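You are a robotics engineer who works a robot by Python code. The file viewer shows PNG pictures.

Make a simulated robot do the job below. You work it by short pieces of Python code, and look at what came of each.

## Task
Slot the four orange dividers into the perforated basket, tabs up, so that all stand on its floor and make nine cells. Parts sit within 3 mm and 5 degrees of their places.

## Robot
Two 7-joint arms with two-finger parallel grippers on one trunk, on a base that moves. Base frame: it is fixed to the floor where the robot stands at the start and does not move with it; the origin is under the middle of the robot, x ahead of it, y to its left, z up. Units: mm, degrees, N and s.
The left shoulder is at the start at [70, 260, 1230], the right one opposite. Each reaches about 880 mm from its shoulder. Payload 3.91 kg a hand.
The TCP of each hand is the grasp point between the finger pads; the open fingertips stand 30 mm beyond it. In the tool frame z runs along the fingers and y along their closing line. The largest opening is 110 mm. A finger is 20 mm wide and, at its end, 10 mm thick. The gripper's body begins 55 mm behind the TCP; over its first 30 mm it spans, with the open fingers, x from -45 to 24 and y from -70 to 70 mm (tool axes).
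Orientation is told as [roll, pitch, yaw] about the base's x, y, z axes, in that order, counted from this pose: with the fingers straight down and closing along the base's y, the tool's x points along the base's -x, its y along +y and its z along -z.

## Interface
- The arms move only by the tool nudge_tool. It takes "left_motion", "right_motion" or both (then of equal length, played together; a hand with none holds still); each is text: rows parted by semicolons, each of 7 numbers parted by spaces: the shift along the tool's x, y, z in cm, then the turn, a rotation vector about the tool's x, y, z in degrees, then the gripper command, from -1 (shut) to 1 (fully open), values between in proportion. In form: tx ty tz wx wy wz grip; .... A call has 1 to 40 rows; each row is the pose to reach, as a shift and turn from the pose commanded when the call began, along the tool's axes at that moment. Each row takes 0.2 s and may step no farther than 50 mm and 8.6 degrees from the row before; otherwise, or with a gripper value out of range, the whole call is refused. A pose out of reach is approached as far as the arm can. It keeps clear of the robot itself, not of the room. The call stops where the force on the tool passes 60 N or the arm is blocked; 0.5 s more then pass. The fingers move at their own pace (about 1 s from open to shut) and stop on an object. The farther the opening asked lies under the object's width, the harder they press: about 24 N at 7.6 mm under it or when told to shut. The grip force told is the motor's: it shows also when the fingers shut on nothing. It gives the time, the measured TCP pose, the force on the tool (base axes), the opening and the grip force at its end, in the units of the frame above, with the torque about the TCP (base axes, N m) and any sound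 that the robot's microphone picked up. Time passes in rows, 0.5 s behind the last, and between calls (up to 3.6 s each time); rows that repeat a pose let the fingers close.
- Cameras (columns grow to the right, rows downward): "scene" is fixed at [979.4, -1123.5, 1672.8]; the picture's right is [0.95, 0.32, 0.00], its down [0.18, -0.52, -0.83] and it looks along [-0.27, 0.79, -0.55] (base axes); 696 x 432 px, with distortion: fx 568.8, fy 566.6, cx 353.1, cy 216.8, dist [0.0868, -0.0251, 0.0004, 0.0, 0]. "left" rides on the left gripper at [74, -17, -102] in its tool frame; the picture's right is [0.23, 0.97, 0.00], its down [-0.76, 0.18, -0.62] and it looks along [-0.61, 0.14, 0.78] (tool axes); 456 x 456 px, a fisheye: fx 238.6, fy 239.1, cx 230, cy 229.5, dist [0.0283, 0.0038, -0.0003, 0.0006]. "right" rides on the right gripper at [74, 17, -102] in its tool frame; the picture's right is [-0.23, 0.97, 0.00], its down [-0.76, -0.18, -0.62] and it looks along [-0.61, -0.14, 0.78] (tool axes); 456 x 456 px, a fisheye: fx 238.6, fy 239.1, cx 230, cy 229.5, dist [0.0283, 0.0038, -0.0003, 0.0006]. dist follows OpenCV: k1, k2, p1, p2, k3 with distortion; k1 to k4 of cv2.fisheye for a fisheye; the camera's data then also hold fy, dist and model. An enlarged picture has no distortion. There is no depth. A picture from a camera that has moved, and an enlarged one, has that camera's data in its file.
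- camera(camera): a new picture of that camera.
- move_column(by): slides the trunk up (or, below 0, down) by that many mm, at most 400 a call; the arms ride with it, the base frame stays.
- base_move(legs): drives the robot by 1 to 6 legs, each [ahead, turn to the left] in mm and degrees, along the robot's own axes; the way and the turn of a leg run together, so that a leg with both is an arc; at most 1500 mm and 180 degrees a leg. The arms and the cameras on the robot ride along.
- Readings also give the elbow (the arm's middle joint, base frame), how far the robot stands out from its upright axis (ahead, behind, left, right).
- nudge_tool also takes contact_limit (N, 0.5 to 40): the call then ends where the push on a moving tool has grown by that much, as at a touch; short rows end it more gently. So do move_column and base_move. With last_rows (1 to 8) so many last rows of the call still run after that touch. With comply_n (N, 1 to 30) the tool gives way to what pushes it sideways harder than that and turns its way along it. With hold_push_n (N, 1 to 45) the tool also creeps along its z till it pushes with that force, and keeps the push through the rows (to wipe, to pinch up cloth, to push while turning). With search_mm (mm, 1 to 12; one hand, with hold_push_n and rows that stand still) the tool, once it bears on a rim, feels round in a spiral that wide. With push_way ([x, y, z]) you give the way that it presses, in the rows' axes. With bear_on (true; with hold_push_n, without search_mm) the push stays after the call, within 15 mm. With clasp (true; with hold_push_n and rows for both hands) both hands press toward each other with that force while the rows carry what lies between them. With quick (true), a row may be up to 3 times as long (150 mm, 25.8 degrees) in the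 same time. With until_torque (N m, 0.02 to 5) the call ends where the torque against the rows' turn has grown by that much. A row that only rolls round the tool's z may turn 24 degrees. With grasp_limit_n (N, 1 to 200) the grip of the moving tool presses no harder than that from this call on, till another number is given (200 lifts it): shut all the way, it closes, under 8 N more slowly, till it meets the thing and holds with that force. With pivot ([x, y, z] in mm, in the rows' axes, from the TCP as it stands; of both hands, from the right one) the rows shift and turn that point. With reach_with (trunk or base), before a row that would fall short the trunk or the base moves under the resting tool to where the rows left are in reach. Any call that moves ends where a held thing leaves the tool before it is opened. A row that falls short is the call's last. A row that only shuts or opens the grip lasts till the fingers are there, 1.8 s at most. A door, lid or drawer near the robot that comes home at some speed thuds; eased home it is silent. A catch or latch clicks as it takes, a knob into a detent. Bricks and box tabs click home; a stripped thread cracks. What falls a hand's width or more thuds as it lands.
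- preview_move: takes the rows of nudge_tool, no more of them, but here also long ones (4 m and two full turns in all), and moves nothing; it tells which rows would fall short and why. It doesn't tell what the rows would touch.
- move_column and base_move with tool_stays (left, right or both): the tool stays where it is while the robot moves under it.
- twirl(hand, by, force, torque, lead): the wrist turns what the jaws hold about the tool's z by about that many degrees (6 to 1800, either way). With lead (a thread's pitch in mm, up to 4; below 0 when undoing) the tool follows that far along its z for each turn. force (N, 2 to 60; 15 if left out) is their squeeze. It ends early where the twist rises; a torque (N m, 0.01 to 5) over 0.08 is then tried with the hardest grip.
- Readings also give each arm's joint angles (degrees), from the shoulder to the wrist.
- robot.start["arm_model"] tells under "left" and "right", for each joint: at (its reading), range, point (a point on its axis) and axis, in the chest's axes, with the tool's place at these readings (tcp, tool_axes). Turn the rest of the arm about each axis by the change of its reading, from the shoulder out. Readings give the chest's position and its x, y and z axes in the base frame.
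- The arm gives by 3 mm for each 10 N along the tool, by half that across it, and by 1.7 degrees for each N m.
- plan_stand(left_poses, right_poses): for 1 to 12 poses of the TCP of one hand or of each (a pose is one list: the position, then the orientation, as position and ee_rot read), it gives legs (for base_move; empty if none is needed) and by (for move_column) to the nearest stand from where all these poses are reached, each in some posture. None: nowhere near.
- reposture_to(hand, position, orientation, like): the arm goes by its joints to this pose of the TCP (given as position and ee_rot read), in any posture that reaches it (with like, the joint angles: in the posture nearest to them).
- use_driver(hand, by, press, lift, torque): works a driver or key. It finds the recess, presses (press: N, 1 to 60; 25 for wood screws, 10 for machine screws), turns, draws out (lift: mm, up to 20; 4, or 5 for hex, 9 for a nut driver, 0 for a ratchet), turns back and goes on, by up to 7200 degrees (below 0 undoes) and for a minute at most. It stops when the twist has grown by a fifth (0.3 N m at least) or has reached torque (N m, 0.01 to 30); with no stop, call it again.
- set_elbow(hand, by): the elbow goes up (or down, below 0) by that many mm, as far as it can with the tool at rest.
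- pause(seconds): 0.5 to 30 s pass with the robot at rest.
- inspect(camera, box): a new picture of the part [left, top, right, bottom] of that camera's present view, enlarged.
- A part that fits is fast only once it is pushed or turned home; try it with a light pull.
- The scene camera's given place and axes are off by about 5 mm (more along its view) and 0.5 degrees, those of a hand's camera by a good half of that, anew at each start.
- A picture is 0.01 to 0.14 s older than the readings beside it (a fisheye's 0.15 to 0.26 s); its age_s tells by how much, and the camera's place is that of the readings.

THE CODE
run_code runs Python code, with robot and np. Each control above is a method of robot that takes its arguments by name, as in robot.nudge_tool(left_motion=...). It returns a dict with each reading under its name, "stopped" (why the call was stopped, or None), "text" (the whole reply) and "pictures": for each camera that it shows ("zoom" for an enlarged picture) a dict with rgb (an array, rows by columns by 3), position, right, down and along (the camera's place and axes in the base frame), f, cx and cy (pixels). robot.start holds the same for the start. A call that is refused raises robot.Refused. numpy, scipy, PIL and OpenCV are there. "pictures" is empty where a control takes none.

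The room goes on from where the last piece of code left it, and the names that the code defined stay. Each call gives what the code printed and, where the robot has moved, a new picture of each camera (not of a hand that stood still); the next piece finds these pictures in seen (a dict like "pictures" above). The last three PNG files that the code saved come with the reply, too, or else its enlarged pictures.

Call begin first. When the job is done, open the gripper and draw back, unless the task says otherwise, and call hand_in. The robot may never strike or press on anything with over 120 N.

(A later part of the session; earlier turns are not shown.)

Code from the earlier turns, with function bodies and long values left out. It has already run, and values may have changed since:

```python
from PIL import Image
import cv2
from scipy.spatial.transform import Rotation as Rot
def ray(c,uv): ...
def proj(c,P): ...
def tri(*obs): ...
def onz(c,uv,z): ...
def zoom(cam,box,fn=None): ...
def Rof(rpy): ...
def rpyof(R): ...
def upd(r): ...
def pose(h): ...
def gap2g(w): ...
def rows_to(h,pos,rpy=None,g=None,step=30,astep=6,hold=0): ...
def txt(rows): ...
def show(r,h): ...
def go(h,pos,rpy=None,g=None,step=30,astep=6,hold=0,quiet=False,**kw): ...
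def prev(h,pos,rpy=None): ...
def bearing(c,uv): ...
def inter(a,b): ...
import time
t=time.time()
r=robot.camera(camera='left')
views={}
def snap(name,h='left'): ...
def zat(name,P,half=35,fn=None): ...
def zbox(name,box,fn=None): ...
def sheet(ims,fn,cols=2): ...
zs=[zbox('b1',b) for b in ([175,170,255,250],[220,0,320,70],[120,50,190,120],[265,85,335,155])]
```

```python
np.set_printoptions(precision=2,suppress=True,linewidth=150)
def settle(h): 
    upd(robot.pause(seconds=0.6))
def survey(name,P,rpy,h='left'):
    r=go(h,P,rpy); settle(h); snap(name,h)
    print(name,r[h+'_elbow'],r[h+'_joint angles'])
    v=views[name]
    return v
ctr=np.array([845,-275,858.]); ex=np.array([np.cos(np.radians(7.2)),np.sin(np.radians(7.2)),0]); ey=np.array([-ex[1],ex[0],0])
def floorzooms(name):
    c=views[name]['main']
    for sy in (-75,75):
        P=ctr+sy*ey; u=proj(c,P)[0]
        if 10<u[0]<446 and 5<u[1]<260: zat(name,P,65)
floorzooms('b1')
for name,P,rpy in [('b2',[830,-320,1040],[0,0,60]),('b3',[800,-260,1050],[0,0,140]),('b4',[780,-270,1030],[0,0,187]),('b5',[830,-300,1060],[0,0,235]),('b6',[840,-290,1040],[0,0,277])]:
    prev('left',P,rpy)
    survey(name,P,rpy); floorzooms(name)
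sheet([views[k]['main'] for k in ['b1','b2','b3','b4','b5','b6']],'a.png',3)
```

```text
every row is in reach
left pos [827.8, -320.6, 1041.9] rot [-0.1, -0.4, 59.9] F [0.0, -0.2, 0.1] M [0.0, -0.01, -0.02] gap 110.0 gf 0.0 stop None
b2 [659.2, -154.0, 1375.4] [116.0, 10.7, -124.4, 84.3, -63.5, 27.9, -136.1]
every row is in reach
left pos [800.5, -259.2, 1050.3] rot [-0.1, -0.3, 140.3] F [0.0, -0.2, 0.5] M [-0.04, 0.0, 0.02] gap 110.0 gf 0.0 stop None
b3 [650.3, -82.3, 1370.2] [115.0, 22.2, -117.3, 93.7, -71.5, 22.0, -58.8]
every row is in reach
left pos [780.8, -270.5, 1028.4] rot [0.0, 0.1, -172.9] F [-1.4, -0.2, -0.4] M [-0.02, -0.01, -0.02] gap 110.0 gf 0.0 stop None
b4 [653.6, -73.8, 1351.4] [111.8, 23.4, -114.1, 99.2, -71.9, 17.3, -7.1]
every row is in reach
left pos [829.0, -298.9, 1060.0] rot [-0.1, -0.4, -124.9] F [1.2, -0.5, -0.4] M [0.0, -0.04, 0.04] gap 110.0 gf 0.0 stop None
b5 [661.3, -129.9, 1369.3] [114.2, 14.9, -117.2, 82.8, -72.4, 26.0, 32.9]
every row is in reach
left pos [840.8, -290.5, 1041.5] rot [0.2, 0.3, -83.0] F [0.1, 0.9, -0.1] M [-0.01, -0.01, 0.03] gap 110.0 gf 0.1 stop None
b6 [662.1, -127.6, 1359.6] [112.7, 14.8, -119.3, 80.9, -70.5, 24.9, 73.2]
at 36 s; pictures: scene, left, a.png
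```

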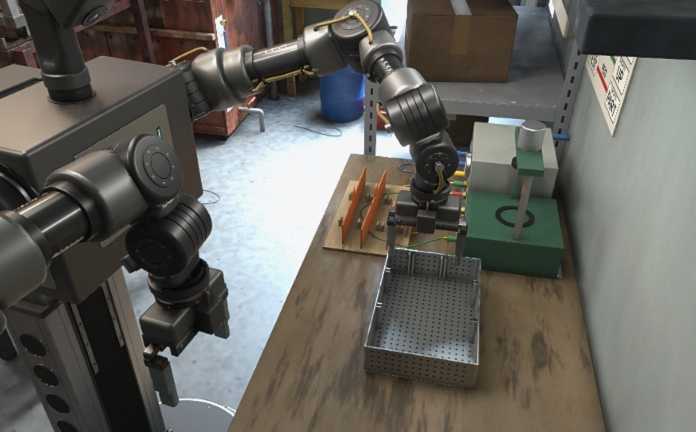

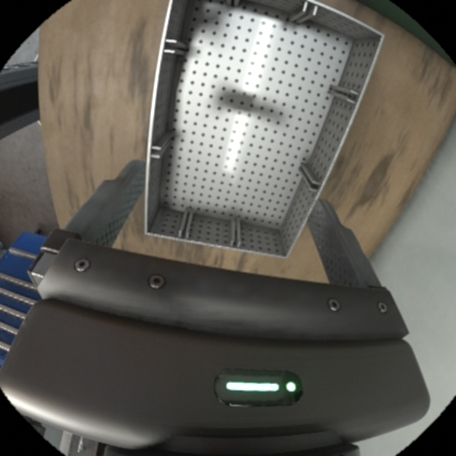

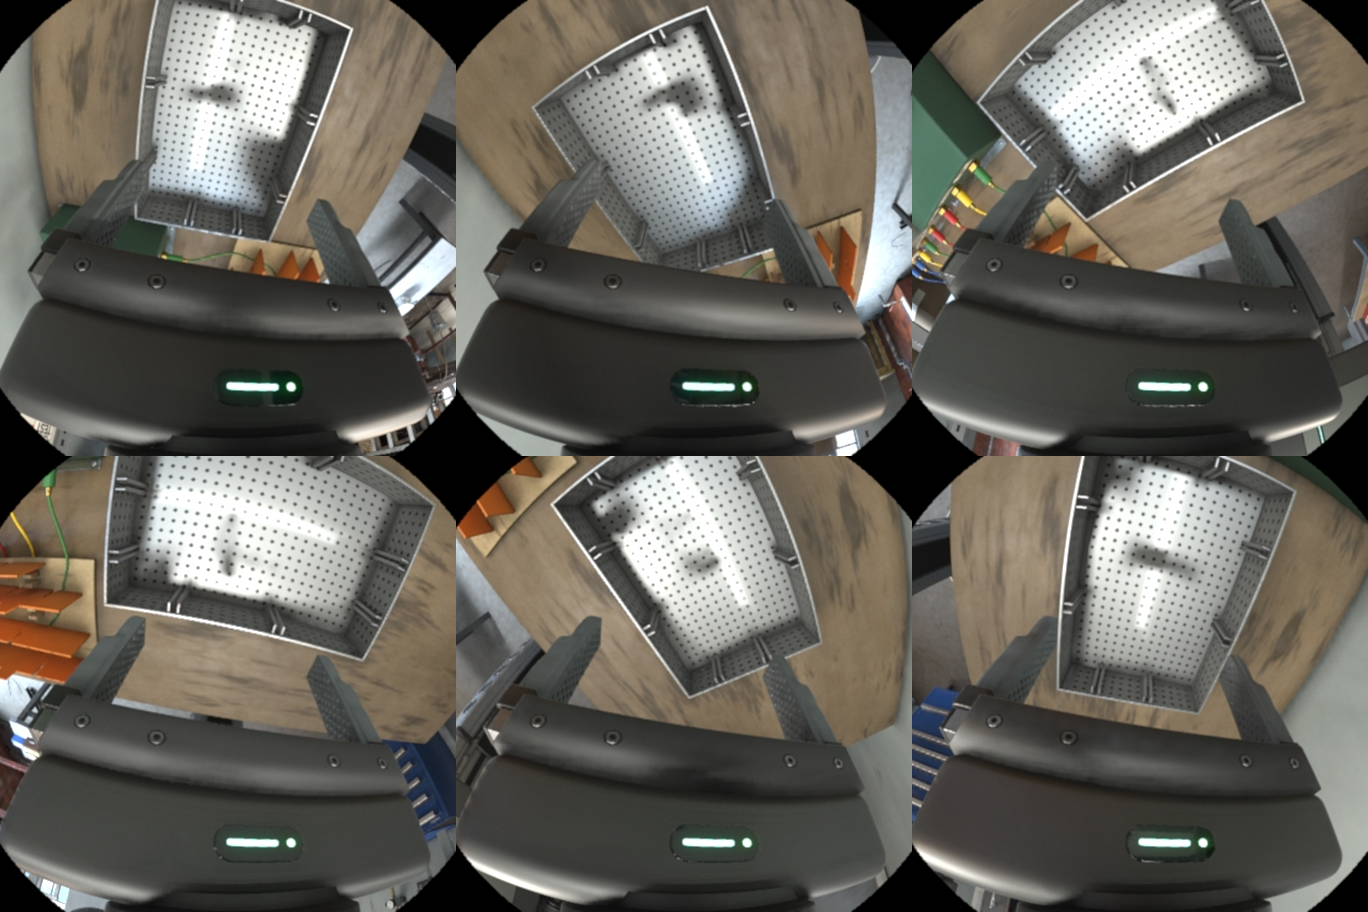

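```python
for name,P,rpy in [('b7',[800,-280,1040],[20,0,187]),('b8',[820,-250,1040],[0,-18,130]),('b9',[800,-280,1020],[0,18,97])]:
    prev('left',P,rpy)
    survey(name,P,rpy); floorzooms(name)
from scipy.optimize import least_squares
CAL={'left':np.zeros(6),'right':np.zeros(6)}
def corr(c,x):
    Rc=np.c_[c['right'],c['down'],c['along']]; U,_,Vt=np.linalg.svd(Rc); Rc=U@Vt
    R2=Rc@Rot.from_rotvec(x[3:6],degrees=True).as_matrix()
    d=dict(c); d['position']=np.array(c['position'])+Rc@x[:3]; d['right'],d['down'],d['along']=R2.T; return d
obs={'b1':dict(NP=(352,29),NQ=(272,240),FQ=(135,218)),'b2':dict(NP=(253,7),FP=(77,108)),'b3':dict(FQ=(68,103),NQ=(176,218),NP=(392,101)),
'b4':dict(NQ=(105,148),NP=(362,203),FP=(433,49)),'b5':dict(NQ=(96,48),NP=(234,241),FP=(365,186)),'b6':dict(NP=(145,233),FP=(287,256),FQ=(383,36))}
sg=dict(NP=(-1,-1),NQ=(-1,1),FP=(1,-1),FQ=(1,1))
def bp(b,q):
    q=np.atleast_2d(np.array(q,float)); a=np.radians(b[2]); c,s=np.cos(a),np.sin(a)
    return np.c_[b[0]+c*q[:,0]-s*q[:,1],b[1]+s*q[:,0]+c*q[:,1],q[:,2]]
def f(x):
    o=[]
    for k,d in obs.items():
        c=corr(views[k]['main'],x[:6])
        for n,uv in d.items(): o+=list(proj(c,bp(x[6:9],[sg[n][0]*x[9],sg[n][1]*x[10],x[11]]))[0]-uv)
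    return np.r_[o,x[:3]/4,x[3:6]/.4]
s=least_squares(f,np.r_[np.zeros(6),845,-275,7,100,150,917]); print(s.x,np.abs(s.fun).max(),s.fun.std())
x0=s.x.copy()
sheet([z for k in ['b1','b4','b7'] for z in views[k]['z'][-2:]],'a.png',3)
```

```text
every row is in reach
left pos [800.4, -279.3, 1038.4] rot [20.2, -0.1, -173.2] F [-0.1, 0.1, 0.9] M [-0.02, -0.01, -0.01] gap 110.0 gf 0.0 stop None
b7 [625.3, -19.9, 1361.7] [116.3, 31.6, -123.9, 100.8, -45.7, 22.5, -8.0]
every row is in reach
left pos [818.2, -250.8, 1042.0] rot [-0.3, -18.0, 129.9] F [0.1, -0.2, 0.1] M [-0.03, 0.04, 0.0] gap 110.0 gf 0.1 stop None
b8 [660.6, -196.7, 1382.1] [117.0, 3.0, -140.1, 74.7, -71.1, 43.2, -79.7]
every row is in reach
left pos [801.4, -282.1, 1020.6] rot [0.2, 18.0, 96.9] F [-0.6, 0.6, -1.0] M [-0.03, 0.0, 0.02] gap 110.0 gf 0.0 stop None
b9 [635.5, -28.9, 1344.8] [112.4, 30.8, -120.5, 99.5, -50.2, 19.8, -99.4]
[  -3.55    1.08    0.53   -0.1    -0.      0.32  855.05 -281.26    6.73   98.77  148.1   908.88] 1.9724134589472442 0.8111121426541787
at 47 s; pictures: scene, left, a.png
```

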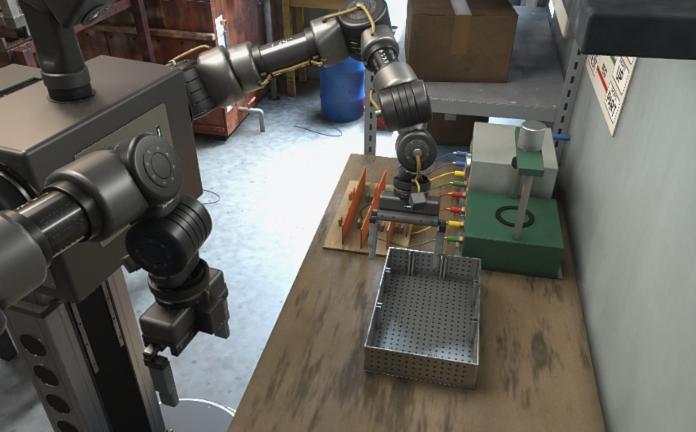

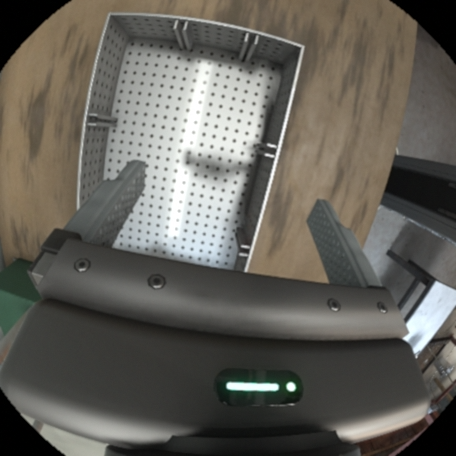

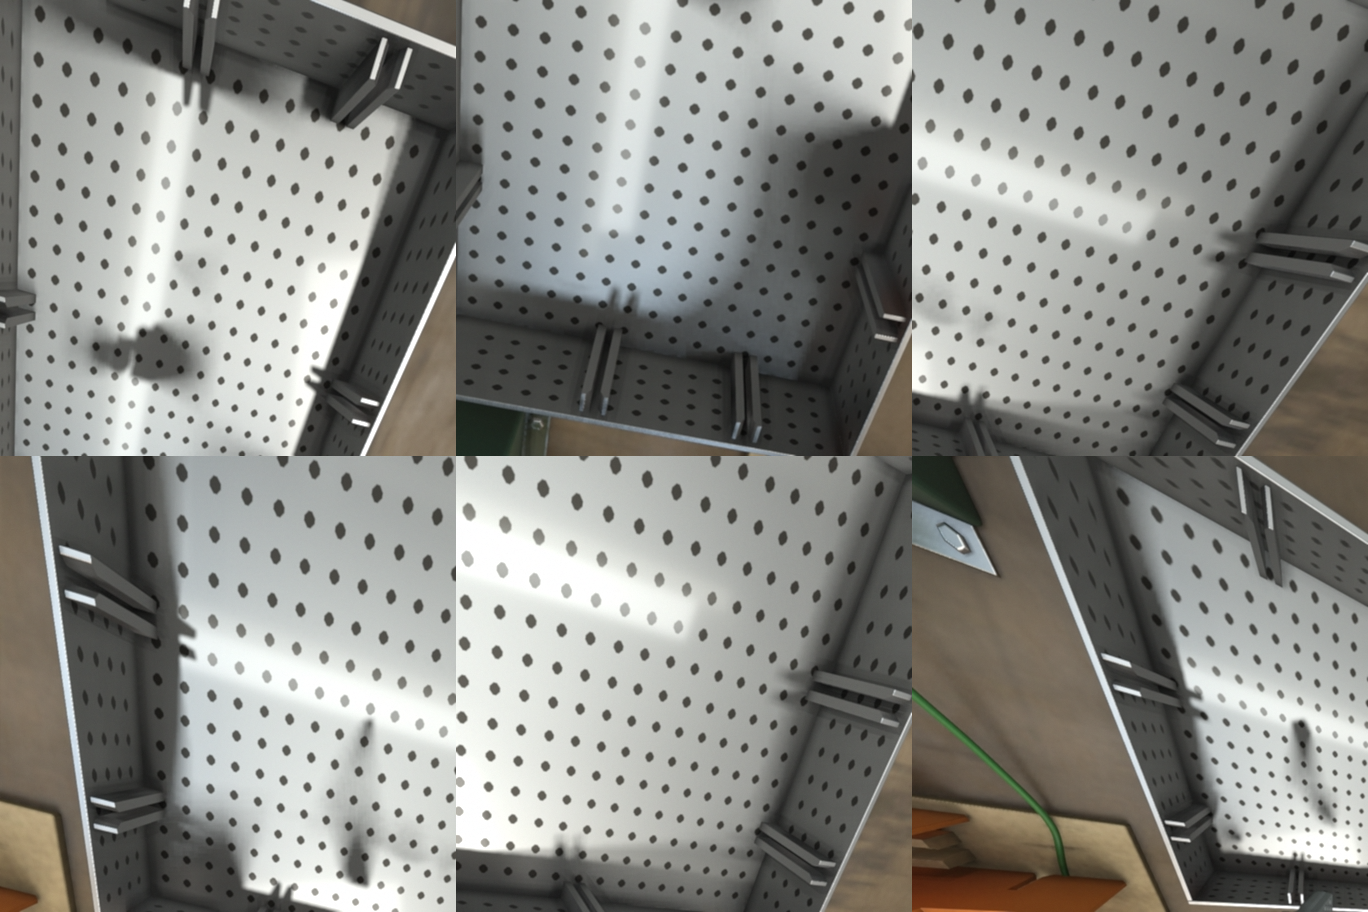

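```python
from scipy import ndimage as ndi
def dots(z):
    g=z['rgb'].astype(np.float32).mean(2); g=cv2.GaussianBlur(g,(0,0),0.8)
    bg=cv2.morphologyEx(g,cv2.MORPH_CLOSE,cv2.getStructuringElement(cv2.MORPH_ELLIPSE,(21,21)))
    r=1-g/np.maximum(bg,1); lab,n=ndi.label(r>0.3); out=[]
    for i,sl in enumerate(ndi.find_objects(lab)):
        m=lab[sl]==i+1; a=m.sum()
        if a<12 or a>320 or sl[0].start<2 or sl[1].start<2 or sl[0].stop>g.shape[0]-2 or sl[1].stop>g.shape[1]-2: continue
        if a/m.size<0.5 or max(m.shape)>2.3*min(m.shape): continue
        if bg[sl].min()<90 or bg[sl].max()/bg[sl].min()>1.15: continue
        yy,xx=np.nonzero(m); w=r[sl][m]
        out.append([(xx*w).sum()/w.sum()+sl[1].start,(yy*w).sum()/w.sum()+sl[0].start])
    return np.array(out).reshape(-1,2)
def rays_pin(c,U):
    n=np.c_[(U[:,0]-c['cx'])/c['f'],(U[:,1]-c['cy'])/c.get('fy',c['f']),np.ones(len(U))]
    return n@np.array([c['right'],c['down'],c['along']])
def onz_many(c,U,z):
    d=rays_pin(c,U); return c['position']+d*((z-c['position'][2])/d[:,2])[:,None]
def tob(b,P):
    P=np.atleast_2d(P); a=np.radians(b[2]); c,s=np.cos(a),np.sin(a); d=P[:,:2]-b[:2]
    return np.c_[c*d[:,0]+s*d[:,1],-s*d[:,0]+c*d[:,1],P[:,2]]
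D=[(k,z,dots(z)) for k,v in views.items() for z in v['z']]
print([(k,len(d)) for k,z,d in D])
import matplotlib; matplotlib.use('Agg'); import matplotlib.pyplot as plt
fig,ax=plt.subplots(1,2,figsize=(14,10))
for a,zf in zip(ax,(846,852)):
    for k,z,d in D:
        if len(d):
            q=tob(x0[6:9],onz_many(corr(z,x0[:6]),d,zf)); a.plot(q[:,0],q[:,1],'.',ms=3,color='C%d'%int(k[1]))
    a.set_aspect('equal'); a.set_xlim(-110,110); a.set_ylim(-160,160); a.set_title(str(zf))
plt.tight_layout(); plt.savefig('a.png',dpi=90)
```

```text
[('b1', 152), ('b1', 21), ('b1', 42), ('b1', 28), ('b1', 17), ('b1', 155), ('b1', 116), ('b2', 144), ('b2', 118), ('b3', 149), ('b3', 118), ('b4', 142), ('b4', 114), ('b5', 148), ('b5', 128), ('b6', 132), ('b6', 143), ('b7', 144), ('b7', 92), ('b8', 73), ('b8', 91), ('b9', 144), ('b9', 91)]
Traceback (most recent call last):
  File "code21", line 25, in <module>
    import matplotlib; matplotlib.use('Agg'); import matplotlib.pyplot as plt
    ^^^^^^^^^^^^^^^^^
ModuleNotFoundError: No module named 'matplotlib'
at 47 s; pictures: none, as the robot has not moved
```

```python
cols=[(255,0,0),(0,160,0),(0,0,255),(200,160,0),(200,0,200),(0,180,180),(0,0,0),(255,120,0),(120,120,120),(90,0,0)]
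ims=[]
for zf in (846,852):
    im=np.full((960,660,3),255,np.uint8)
    for k,z,d in D:
        q=tob(x0[6:9],onz_many(corr(z,x0[:6]),d,zf))
        for p in q: cv2.circle(im,(int(330+3*p[0]),int(480-3*p[1])),1,cols[int(k[1])],-1)
    ims.append(im)
sheet(ims,'a.png')
```

```text
at 47 s; pictures: a.png
```

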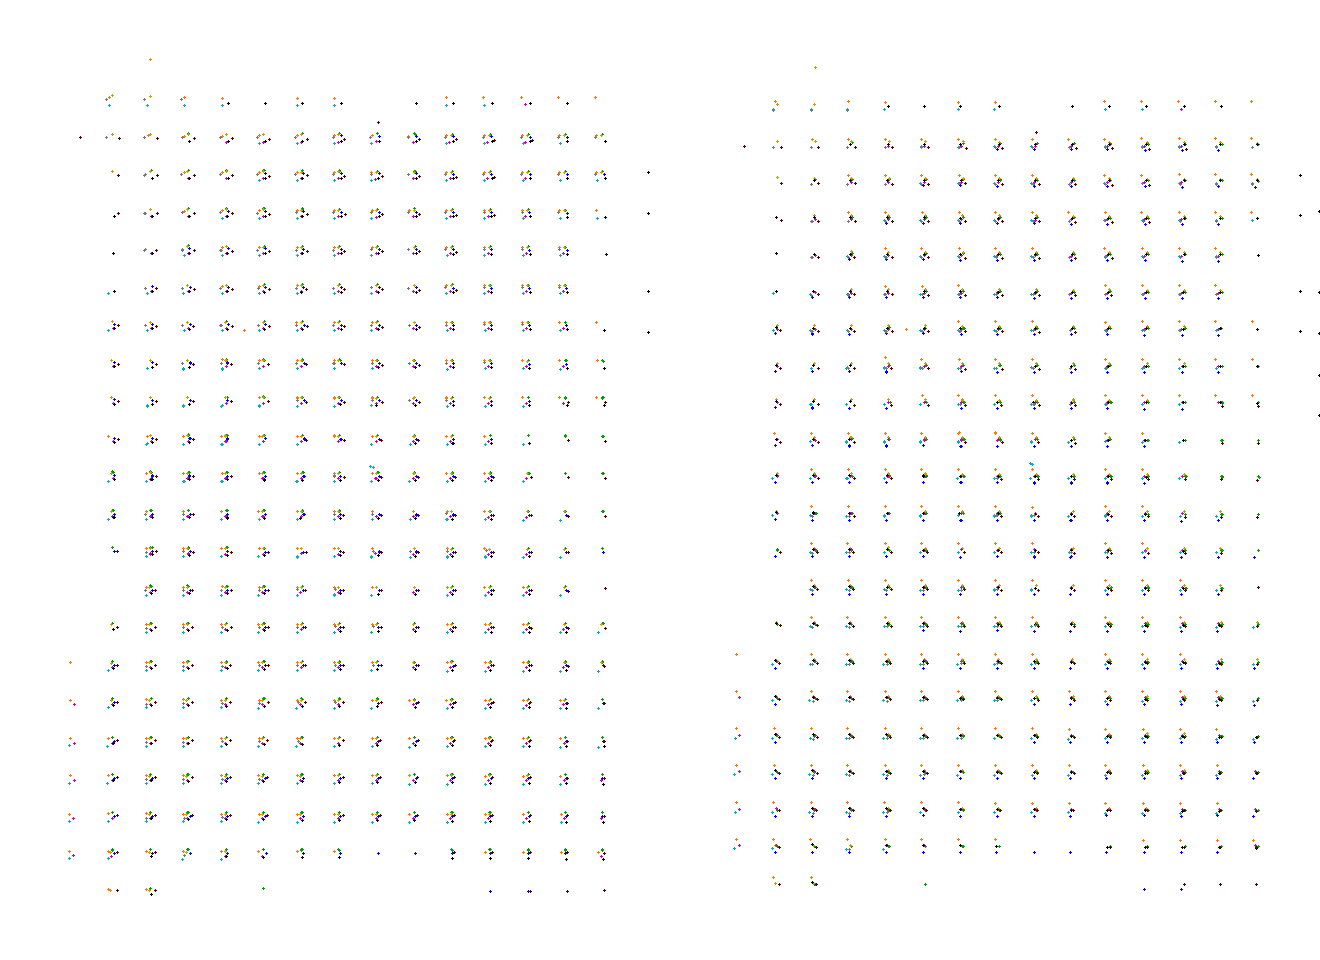

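```python
OB=[]
for k,z,d in D:
    q=tob(x0[6:9],onz_many(corr(z,x0[:6]),d,849))
    ij=np.round((q[:,:2]-[3.2,1.2])/12.45); e=q[:,:2]-[3.2,1.2]-ij*12.45
    ok=(np.abs(e).max(1)<3.3)&(np.abs(q[:,0])<94)&(np.abs(q[:,1])<143)
    OB.append((k,z,d[ok],ij[ok]))
ks=sorted(views)
def pert(c,tcp,e):
    Rm=Rot.from_rotvec(e[3:],degrees=True).as_matrix(); d=dict(c)
    d['position']=tcp+Rm@(c['position']-tcp)+e[:3]
    for n in ('right','down','along'): d[n]=Rm@c[n]
    return d
def f2(x,sp=0.4,sr=0.1):
    o=[]
    for k,z,d,ij in OB:
        e=x[12+6*ks.index(k):][:6]
        c=pert(corr(z,x[:6]),views[k]['pose'][0],e)
        P=bp(x[6:9],np.c_[ij[:,0]*x[10],ij[:,1]*x[11],np.full(len(ij),x[9])])
        o.append((proj(c,P)-d).ravel()/0.5)
    E=x[12:].reshape(-1,6)
    return np.r_[np.concatenate(o),x[:3]/3,x[3:6]/.3,(E[:,:3]/sp).ravel(),(E[:,3:]/sr).ravel()]
g0=bp(x0[6:9],[3.2,1.2,0])[0]
s=least_squares(f2,np.r_[x0[:6],g0[:2],x0[8],849,12.45,12.45,np.zeros(6*len(ks))],loss='soft_l1',x_scale='jac')
print(s.x[:6],s.x[6:10],np.round(s.x[10:12],3).tolist()); print(s.x[12:].reshape(-1,6)); print(np.median(np.abs(s.fun))*.5)
C=np.linalg.inv(s.jac.T@s.jac); print(np.sqrt(np.diag(C))[:12])
x2=s.x.copy()
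```

```text
[-0.99  0.27  0.7   0.03 -0.15 -0.3 ] [ 858.09 -280.04    7.11  844.48] [12.589, 12.599]
[[ 0.13 -0.5  -0.2   0.02  0.05  0.03]
 [ 0.35  0.16 -0.34  0.05 -0.03 -0.03]
 [-0.5  -0.73 -0.49 -0.01  0.04  0.03]
 [-1.09  0.49  1.27 -0.02  0.01  0.01]
 [ 0.27  0.28  0.32  0.07 -0.16  0.  ]
 [-0.35 -0.25 -0.   -0.02  0.02  0.09]
 [ 0.94 -0.83  0.1   0.01 -0.02 -0.04]
 [ 0.72  0.24 -0.18  0.03 -0.06 -0.14]
 [-1.11  0.68  0.21 -0.01 -0.04  0.01]]
0.17246027505603934
[0.35 0.98 1.26 0.04 0.12 0.15 0.34 0.27 0.19 2.36 0.09 0.09]
at 47 s; pictures: none, as the robot has not moved
```

```python
s=least_squares(f2,x2,loss='soft_l1',x_scale='jac',args=(0.7,0.06))
print(s.x[:6],s.x[6:10],np.round(s.x[10:12],3).tolist()); print(s.x[12:].reshape(-1,6)); x2=s.x.copy()
C=np.linalg.inv(s.jac.T@s.jac); print(np.sqrt(np.diag(C))[:12])
CAL['left']=x2[:6].copy(); GB=x2[6:9].copy(); ZF=x2[9]; PIT=x2[10:12].copy()
for k in ks: views[k]['e']=x2[12+6*ks.index(k):][:6].copy()
def cc(k,z):
    v=views[k]; return pert(corr(z,CAL[v['h']]),v['pose'][0],v.get('e',np.zeros(6)))
def plane_img(c,O,U,V,w,h,res):
    # picture of the plane O+u*U+v*V, u in +-w/2 (right), v in +-h/2 (up)
    nu,nv=int(w*res),int(h*res); u=(np.arange(nu)-nu/2)/res; v=-(np.arange(nv)-nv/2)/res
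    P=np.array(O)+u[None,:,None]*np.array(U)+v[:,None,None]*np.array(V)
    m=proj(c,P.reshape(-1,3)).reshape(nv,nu,2).astype(np.float32)
    return cv2.remap(c['rgb'],m[...,0],m[...,1],cv2.INTER_CUBIC)
def axes(b):
    a=np.radians(b[2]); return np.array([np.cos(a),np.sin(a),0]),np.array([-np.sin(a),np.cos(a),0])
ex,ey=axes(GB); ez=np.array([0,0,1.])
def gridlines(im,res,step=10,w=None):
    im=im.copy(); H,W=im.shape[:2]; ov=im.copy()
    for t in np.arange(-400,401,step):
        c=(255,0,0) if t==0 else (0,255,255)
        cv2.line(ov,(int(round(W/2+t*res)),0),(int(round(W/2+t*res)),H),c,1); cv2.line(ov,(0,int(round(H/2-t*res))),(W,int(round(H/2-t*res))),c,1)
    return cv2.addWeighted(ov,0.35,im,0.65,0)
ims=[gridlines(plane_img(cc(k,views[k]['main']),[GB[0],GB[1],907],ex,ey,230,320,2),2,50) for k in ('b1','b4','b6','b9','b2','b5')]
sheet(ims,'a.png',3)
```

```text
[-0.9   0.36  0.68  0.03 -0.15 -0.3 ] [ 858.07 -280.05    7.1   844.8 ] [12.577, 12.587]
[[ 0.15 -0.5  -0.26  0.02  0.04  0.02]
 [ 0.47  0.19 -0.35  0.04 -0.02 -0.03]
 [-0.53 -0.72 -0.55  0.    0.01  0.03]
 [-1.08  0.54  1.25 -0.02  0.    0.01]
 [ 0.35  0.37  0.31  0.06 -0.12  0.  ]
 [-0.46 -0.31 -0.03 -0.01  0.01  0.09]
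 [ 0.99 -0.85  0.09  0.01 -0.   -0.04]
 [ 0.86  0.36 -0.17  0.01 -0.03 -0.14]
 [-0.99  0.66  0.21 -0.02 -0.03  0.01]]
[0.42 1.12 1.58 0.03 0.1  0.12 0.49 0.36 0.15 3.01 0.13 0.13]
at 47 s; pictures: a.png
```

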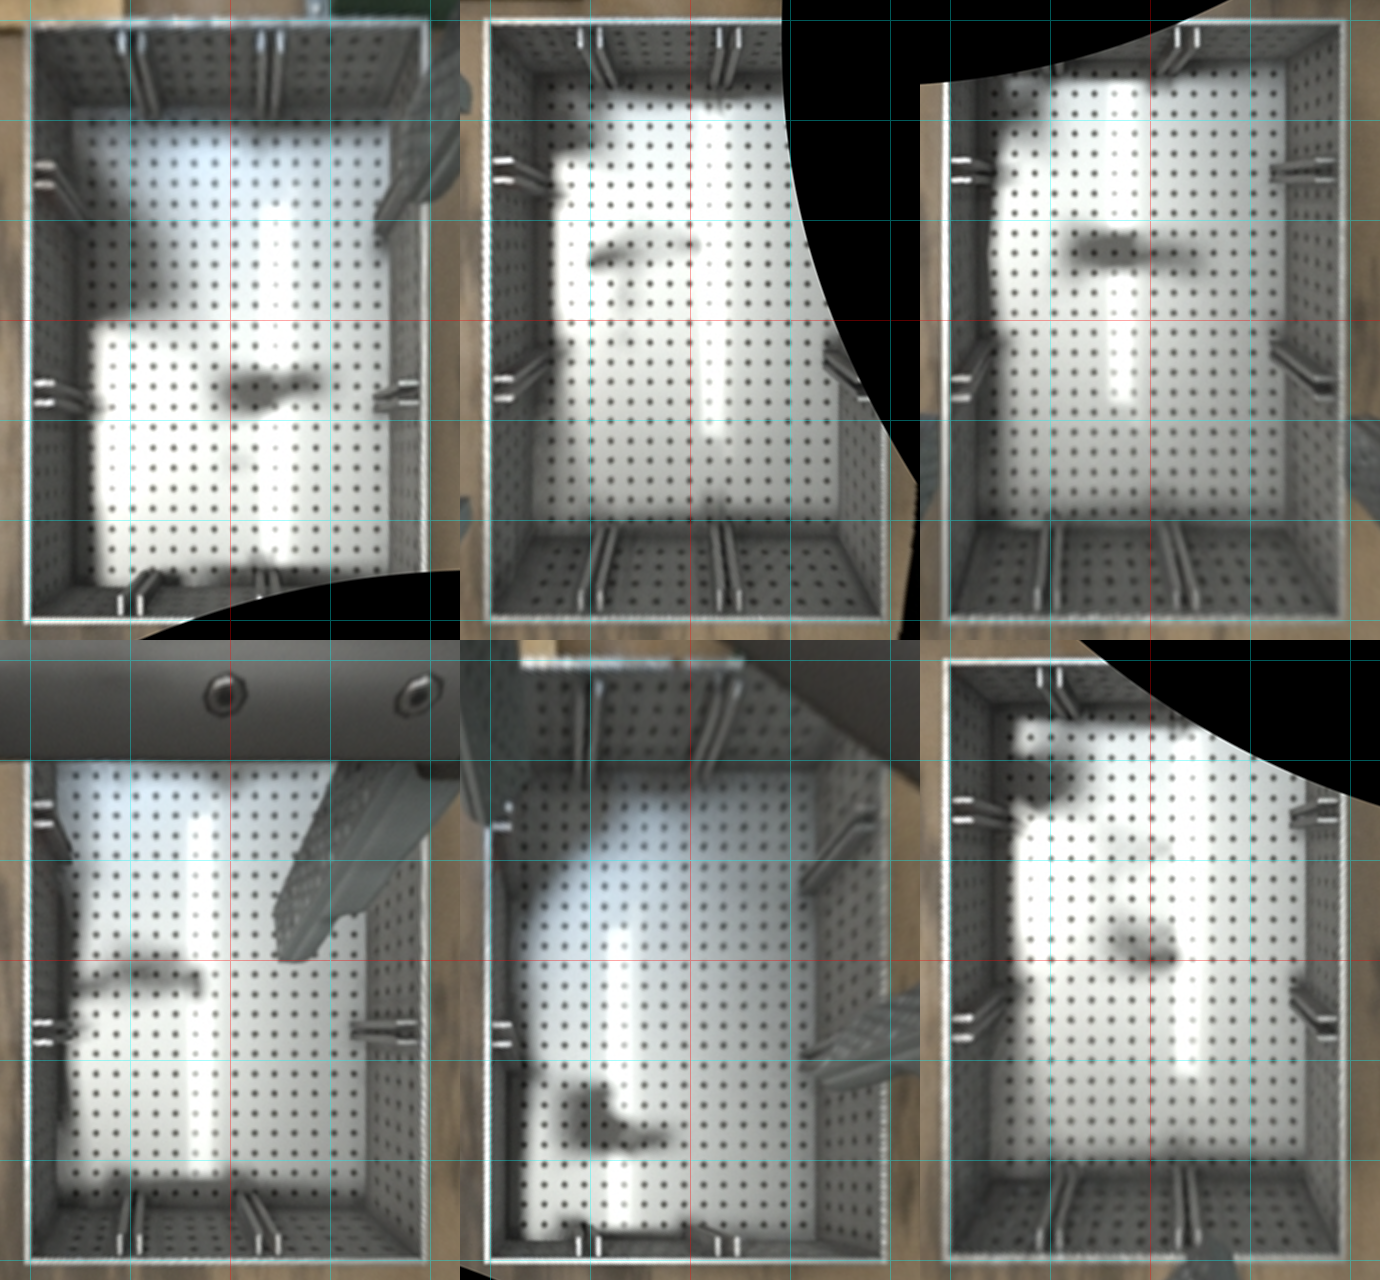

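```python
guides={'A-':(-49.5,-143),'A+':(-49.5,143),'B-':(19.5,-143),'B+':(19.5,143),'P-':(-94,-35),'P+':(90,-35),'Q-':(-94,74.5),'Q+':(90,74.5)}
def crops(zr,names):
    ims=[]
    for n in names:
        P=bp(GB,[*guides[n],zr])[0]; row=[]
        cand=[]
        for k in ks:
            for z in views[k]['z']:
                c=cc(k,z); u=proj(c,P)[0]
                if 8<u[0]<448 and 8<u[1]<448: cand.append((-c['f']/((P-c['position'])@c['along']),k,c))
        cand.sort(key=lambda t:t[0]); used=[]
        for _,k,c in cand:
            if k in used or len(used)>=4: continue
            used.append(k); im=gridlines(plane_img(c,P,ex,ey,32,32,10),10,5); cv2.putText(im,n+' '+k,(5,20),0,0.7,(255,255,0),2); row.append(im)
        while len(row)<4: row.append(np.zeros((320,320,3),np.uint8))
        ims+=row
    return ims
sheet(crops(903,['A-','A+','B-','B+']),'a.png',4)
sheet(crops(903,['P-','P+','Q-','Q+']),'b.png',4)
```

```text
at 47 s; pictures: a.png, b.png
```

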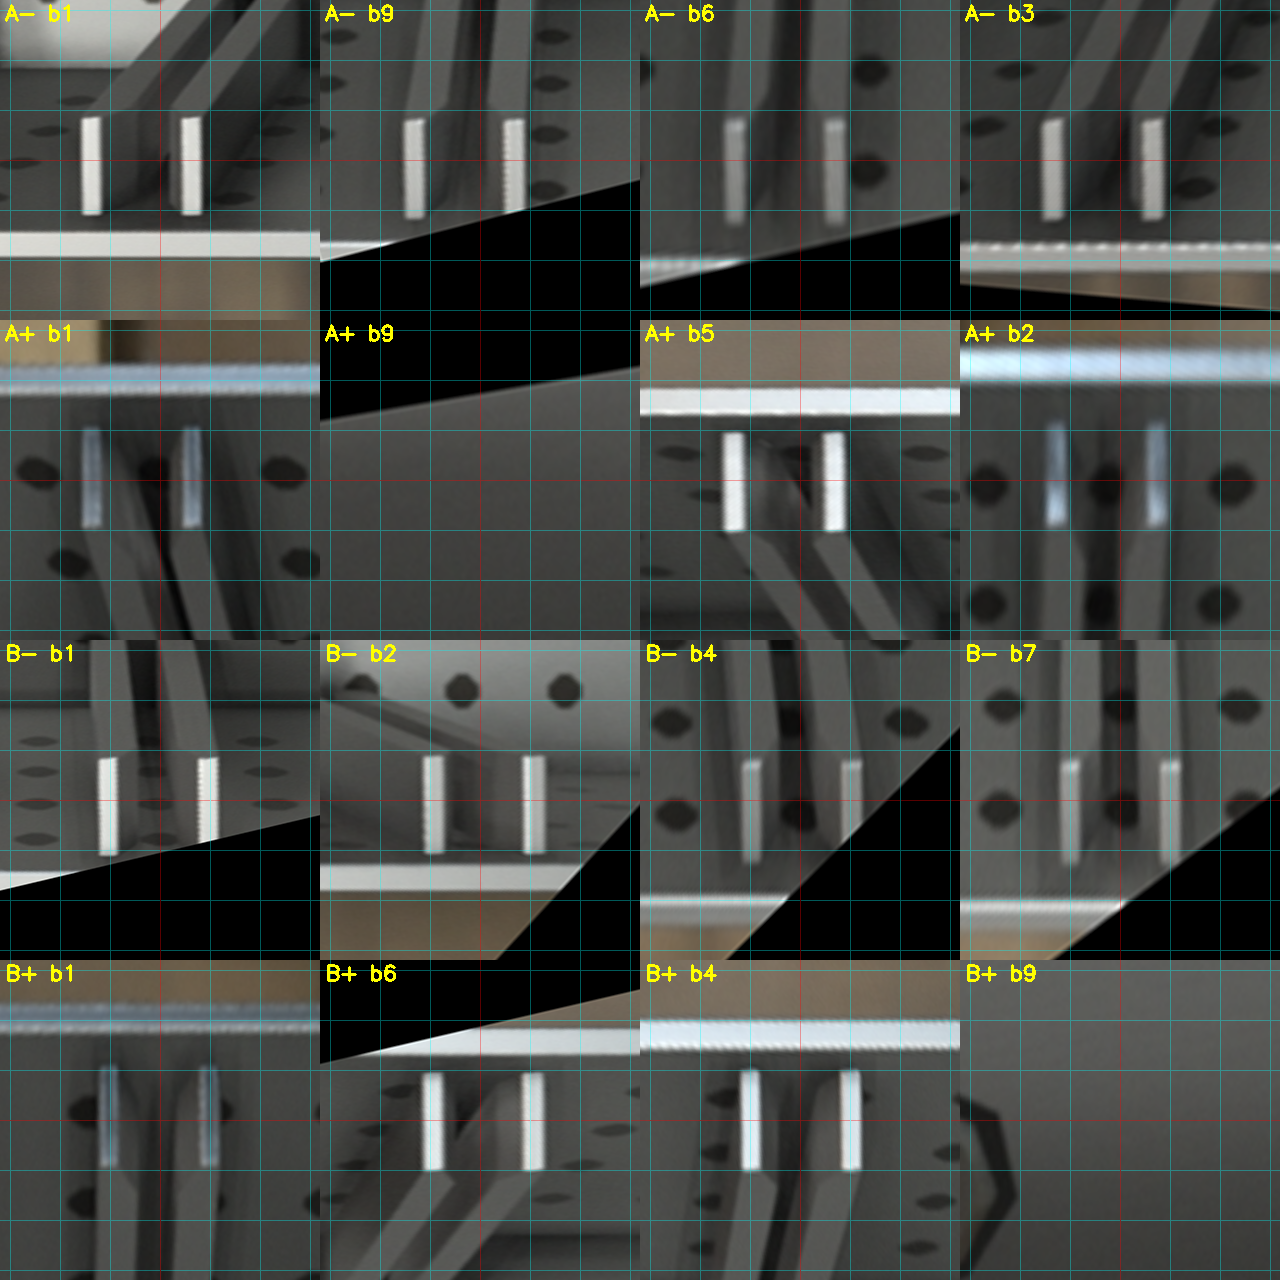

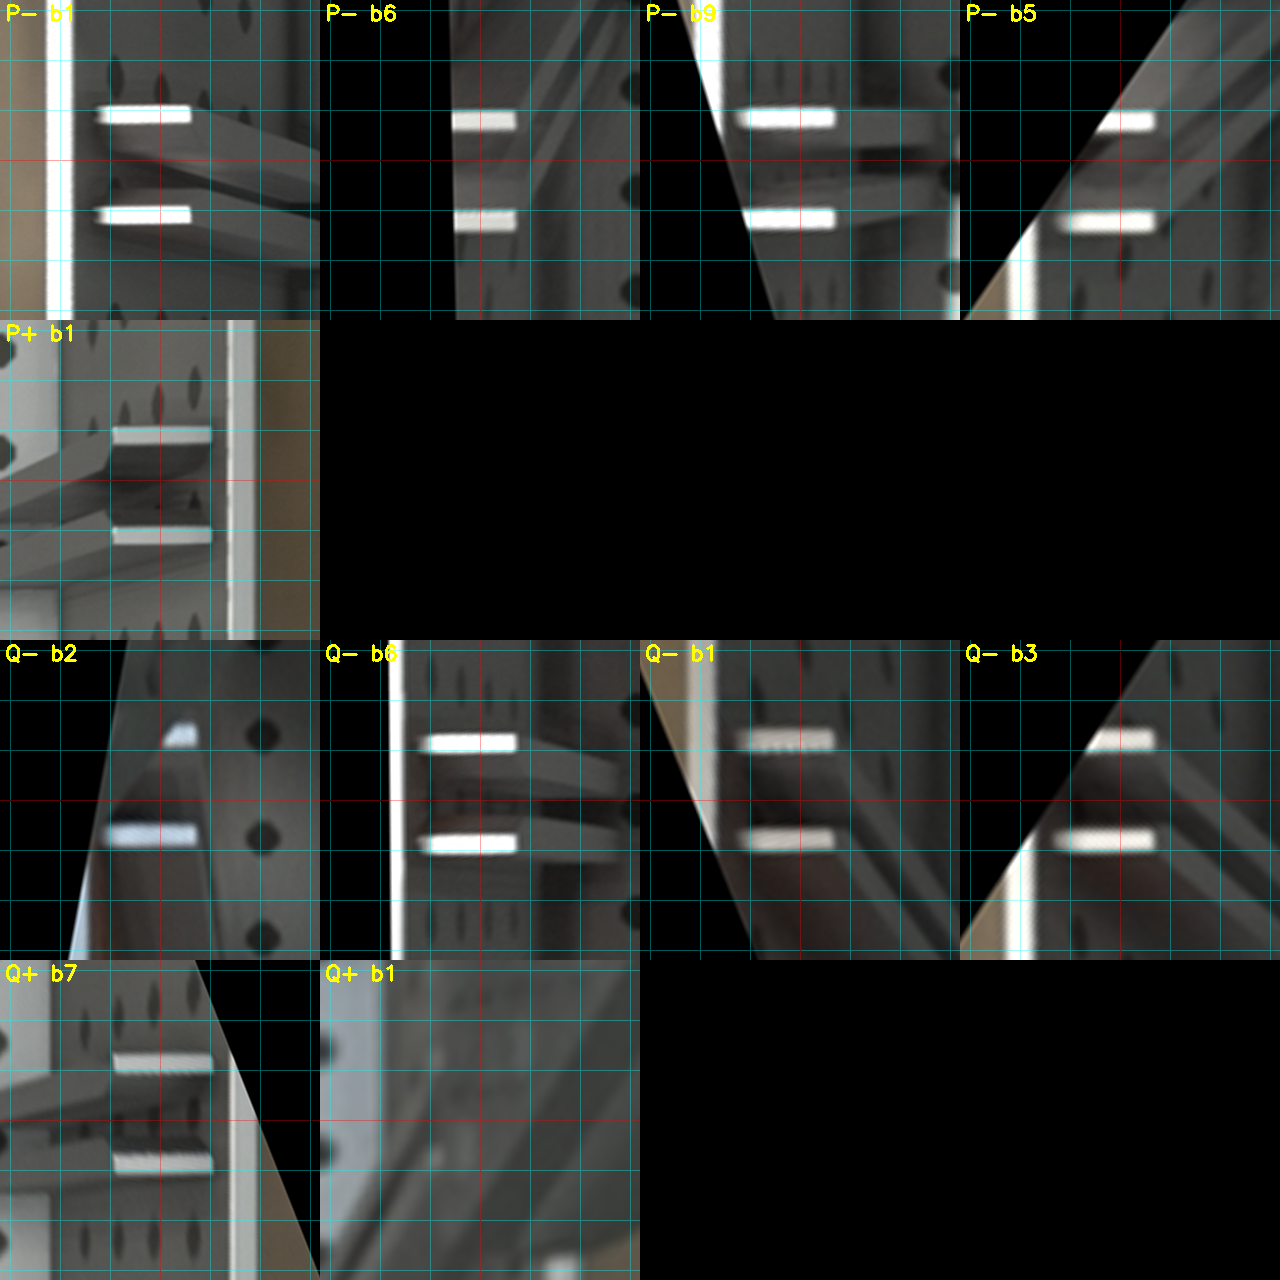

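```python
LANE=dict(A=-51.2,B=19.4,P=-35.8,Q=75.3); BC=np.array([-2.65,-0.3])
r=go('left',[760,-200,1090],[0,0,97])
for name,P,rpy in [('r1',[660,-40,1050],[0,0,97]),('r2',[660,60,1050],[0,0,97]),('r3',[640,50,1060],[0,0,187])]:
    prev('left',P,rpy)
    survey(name,P,rpy)
sheet([views[k]['main'] for k in ['r1','r2','r3']],'a.png',3)
```

```text
left pos [756.3, -199.7, 1087.7] rot [-0.5, 0.4, 96.9] F [-0.8, 1.2, -1.2] M [-0.03, -0.01, -0.02] gap 110.0 gf 0.1 stop None
every row is in reach
left pos [661.1, -37.1, 1052.0] rot [0.1, -0.5, 97.4] F [-0.7, -0.2, -0.1] M [0.01, 0.0, 0.01] gap 110.0 gf 0.1 stop None
r1 [487.6, 115.3, 1371.8] [136.1, 58.1, -136.4, 122.7, -73.9, 16.1, -113.8]
every row is in reach
left pos [660.7, 61.2, 1051.4] rot [0.1, 0.0, 96.9] F [-0.5, -0.7, 0.2] M [0.0, -0.02, -0.02] gap 110.0 gf 0.0 stop None
r2 [442.6, 151.4, 1343.1] [142.2, 67.5, -142.8, 110.3, -81.1, 15.7, -136.3]
every row is in reach
left pos [640.2, 49.1, 1058.4] rot [0.1, 0.2, -173.0] F [0.6, 0.2, -0.1] M [0.0, 0.01, 0.02] gap 110.0 gf 0.0 stop None
r3 [424.0, 155.4, 1338.5] [145.9, 69.6, -142.4, 116.3, -83.7, 15.6, -42.4]
at 58 s; pictures: scene, left, a.png
```

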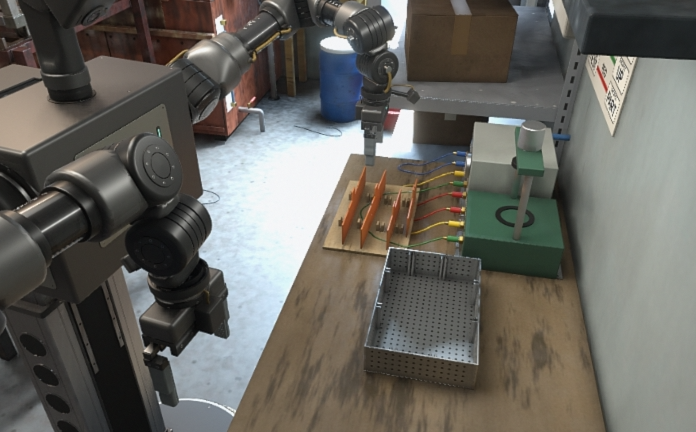

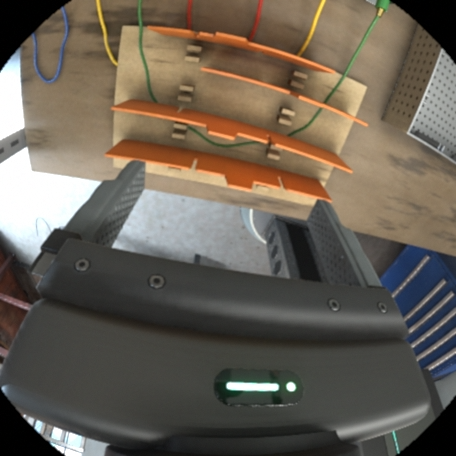

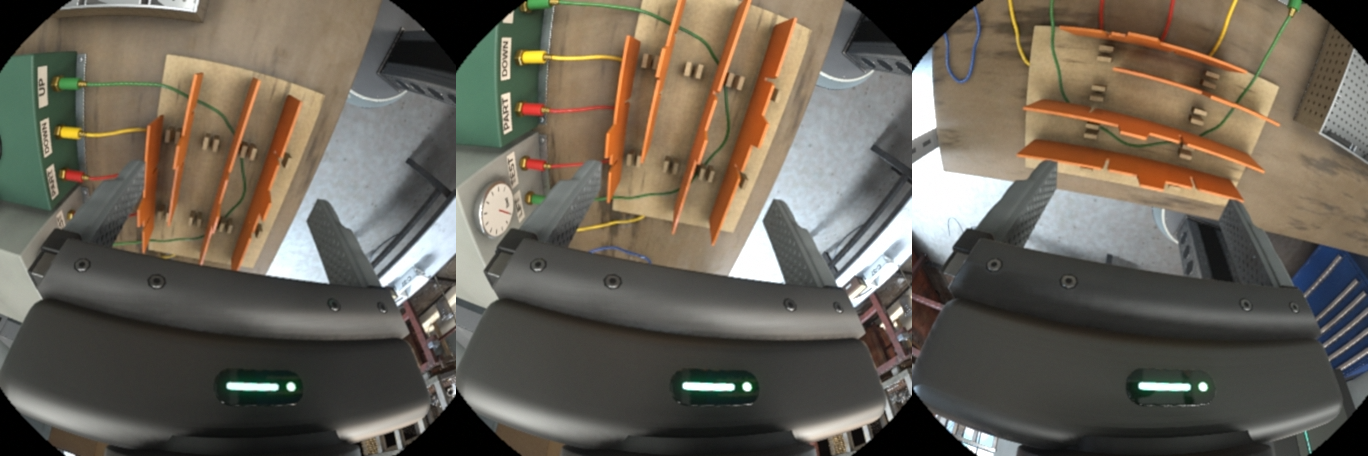

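```python
for b in ([100,80,220,200],[170,90,290,210],[250,100,370,220],[140,0,270,130],[255,15,380,140]): zbox('r3',b)
sheet(views['r3']['z'],'a.png',3)
ims=[]
for k in ('r1','r2','r3'):
    ims.append(gridlines(plane_img(cc(k,views[k]['main']),[660,45,912],[1,0,0],[0,1,0],220,340,2),2,20))
sheet(ims,'b.png',3)
for P in ([590,30,930],[590,30,1030],[640,50,930],[730,90,930],[700,0,930]): prev('left',P,[0,0,97])
```

```text
every row is in reach
every row is in reach
every row is in reach
every row is in reach
every row is in reach
at 58 s; pictures: scene, a.png, b.png
```

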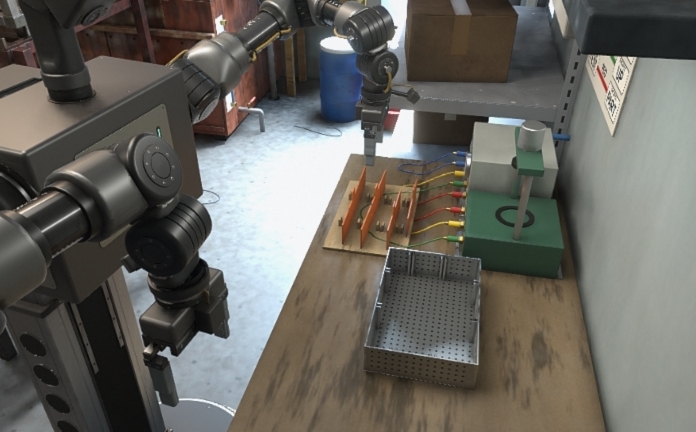

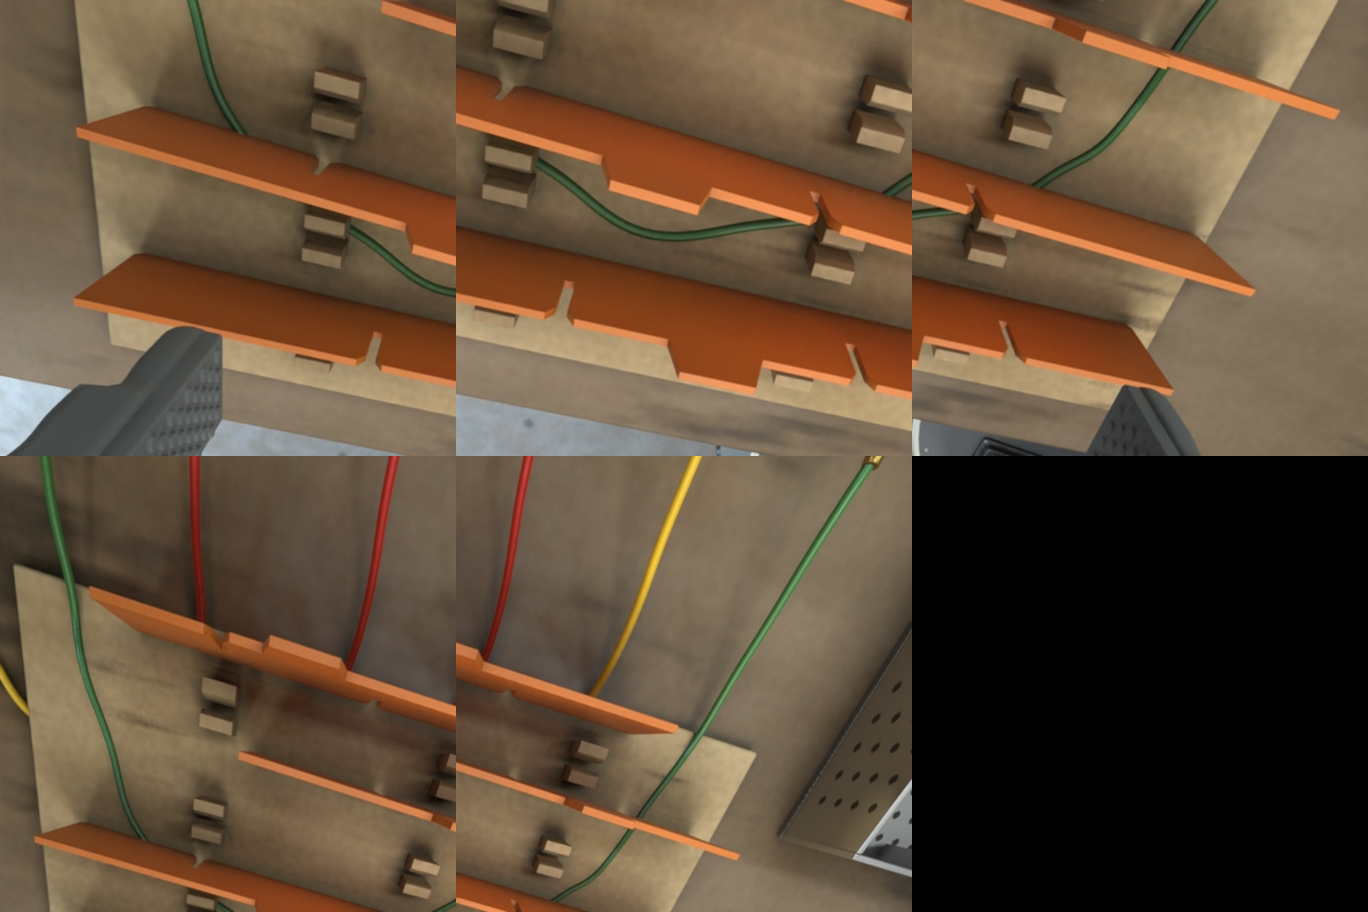

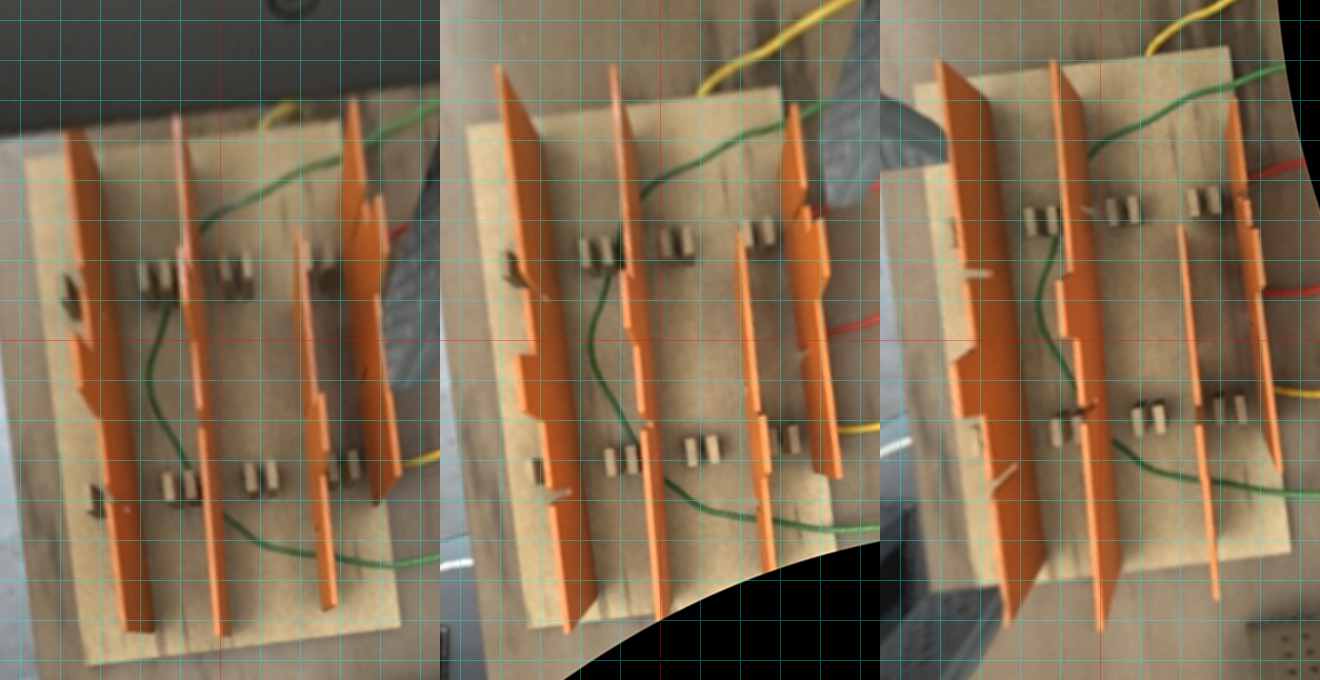

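```python
r=go('left',[600,20,1040],[0,0,97],g=gap2g(40))
v=survey('r4',[597,20,1000],[0,0,96.8])
zs=[zat('r4',P,35) for P in ([612,-101,900],[597,22,925],[578,185,900],[651,-100,900])]
sheet(zs,'a.png')
```

```text
left pos [600.2, 17.5, 1040.9] rot [0.1, -0.1, 97.0] F [-1.0, 0.3, -0.5] M [-0.03, 0.01, -0.01] gap 40.6 gf 0.0 stop None
left pos [595.9, 20.1, 998.2] rot [0.0, -0.1, 97.0] F [0.3, -0.1, -0.2] M [-0.01, -0.01, -0.01] gap 40.6 gf 0.0 stop None
r4 [418.9, 168.4, 1302.2] [140.4, 74.7, -142.3, 129.1, -80.4, 7.2, -122.2]
at 63 s; pictures: scene, left, a.png
```

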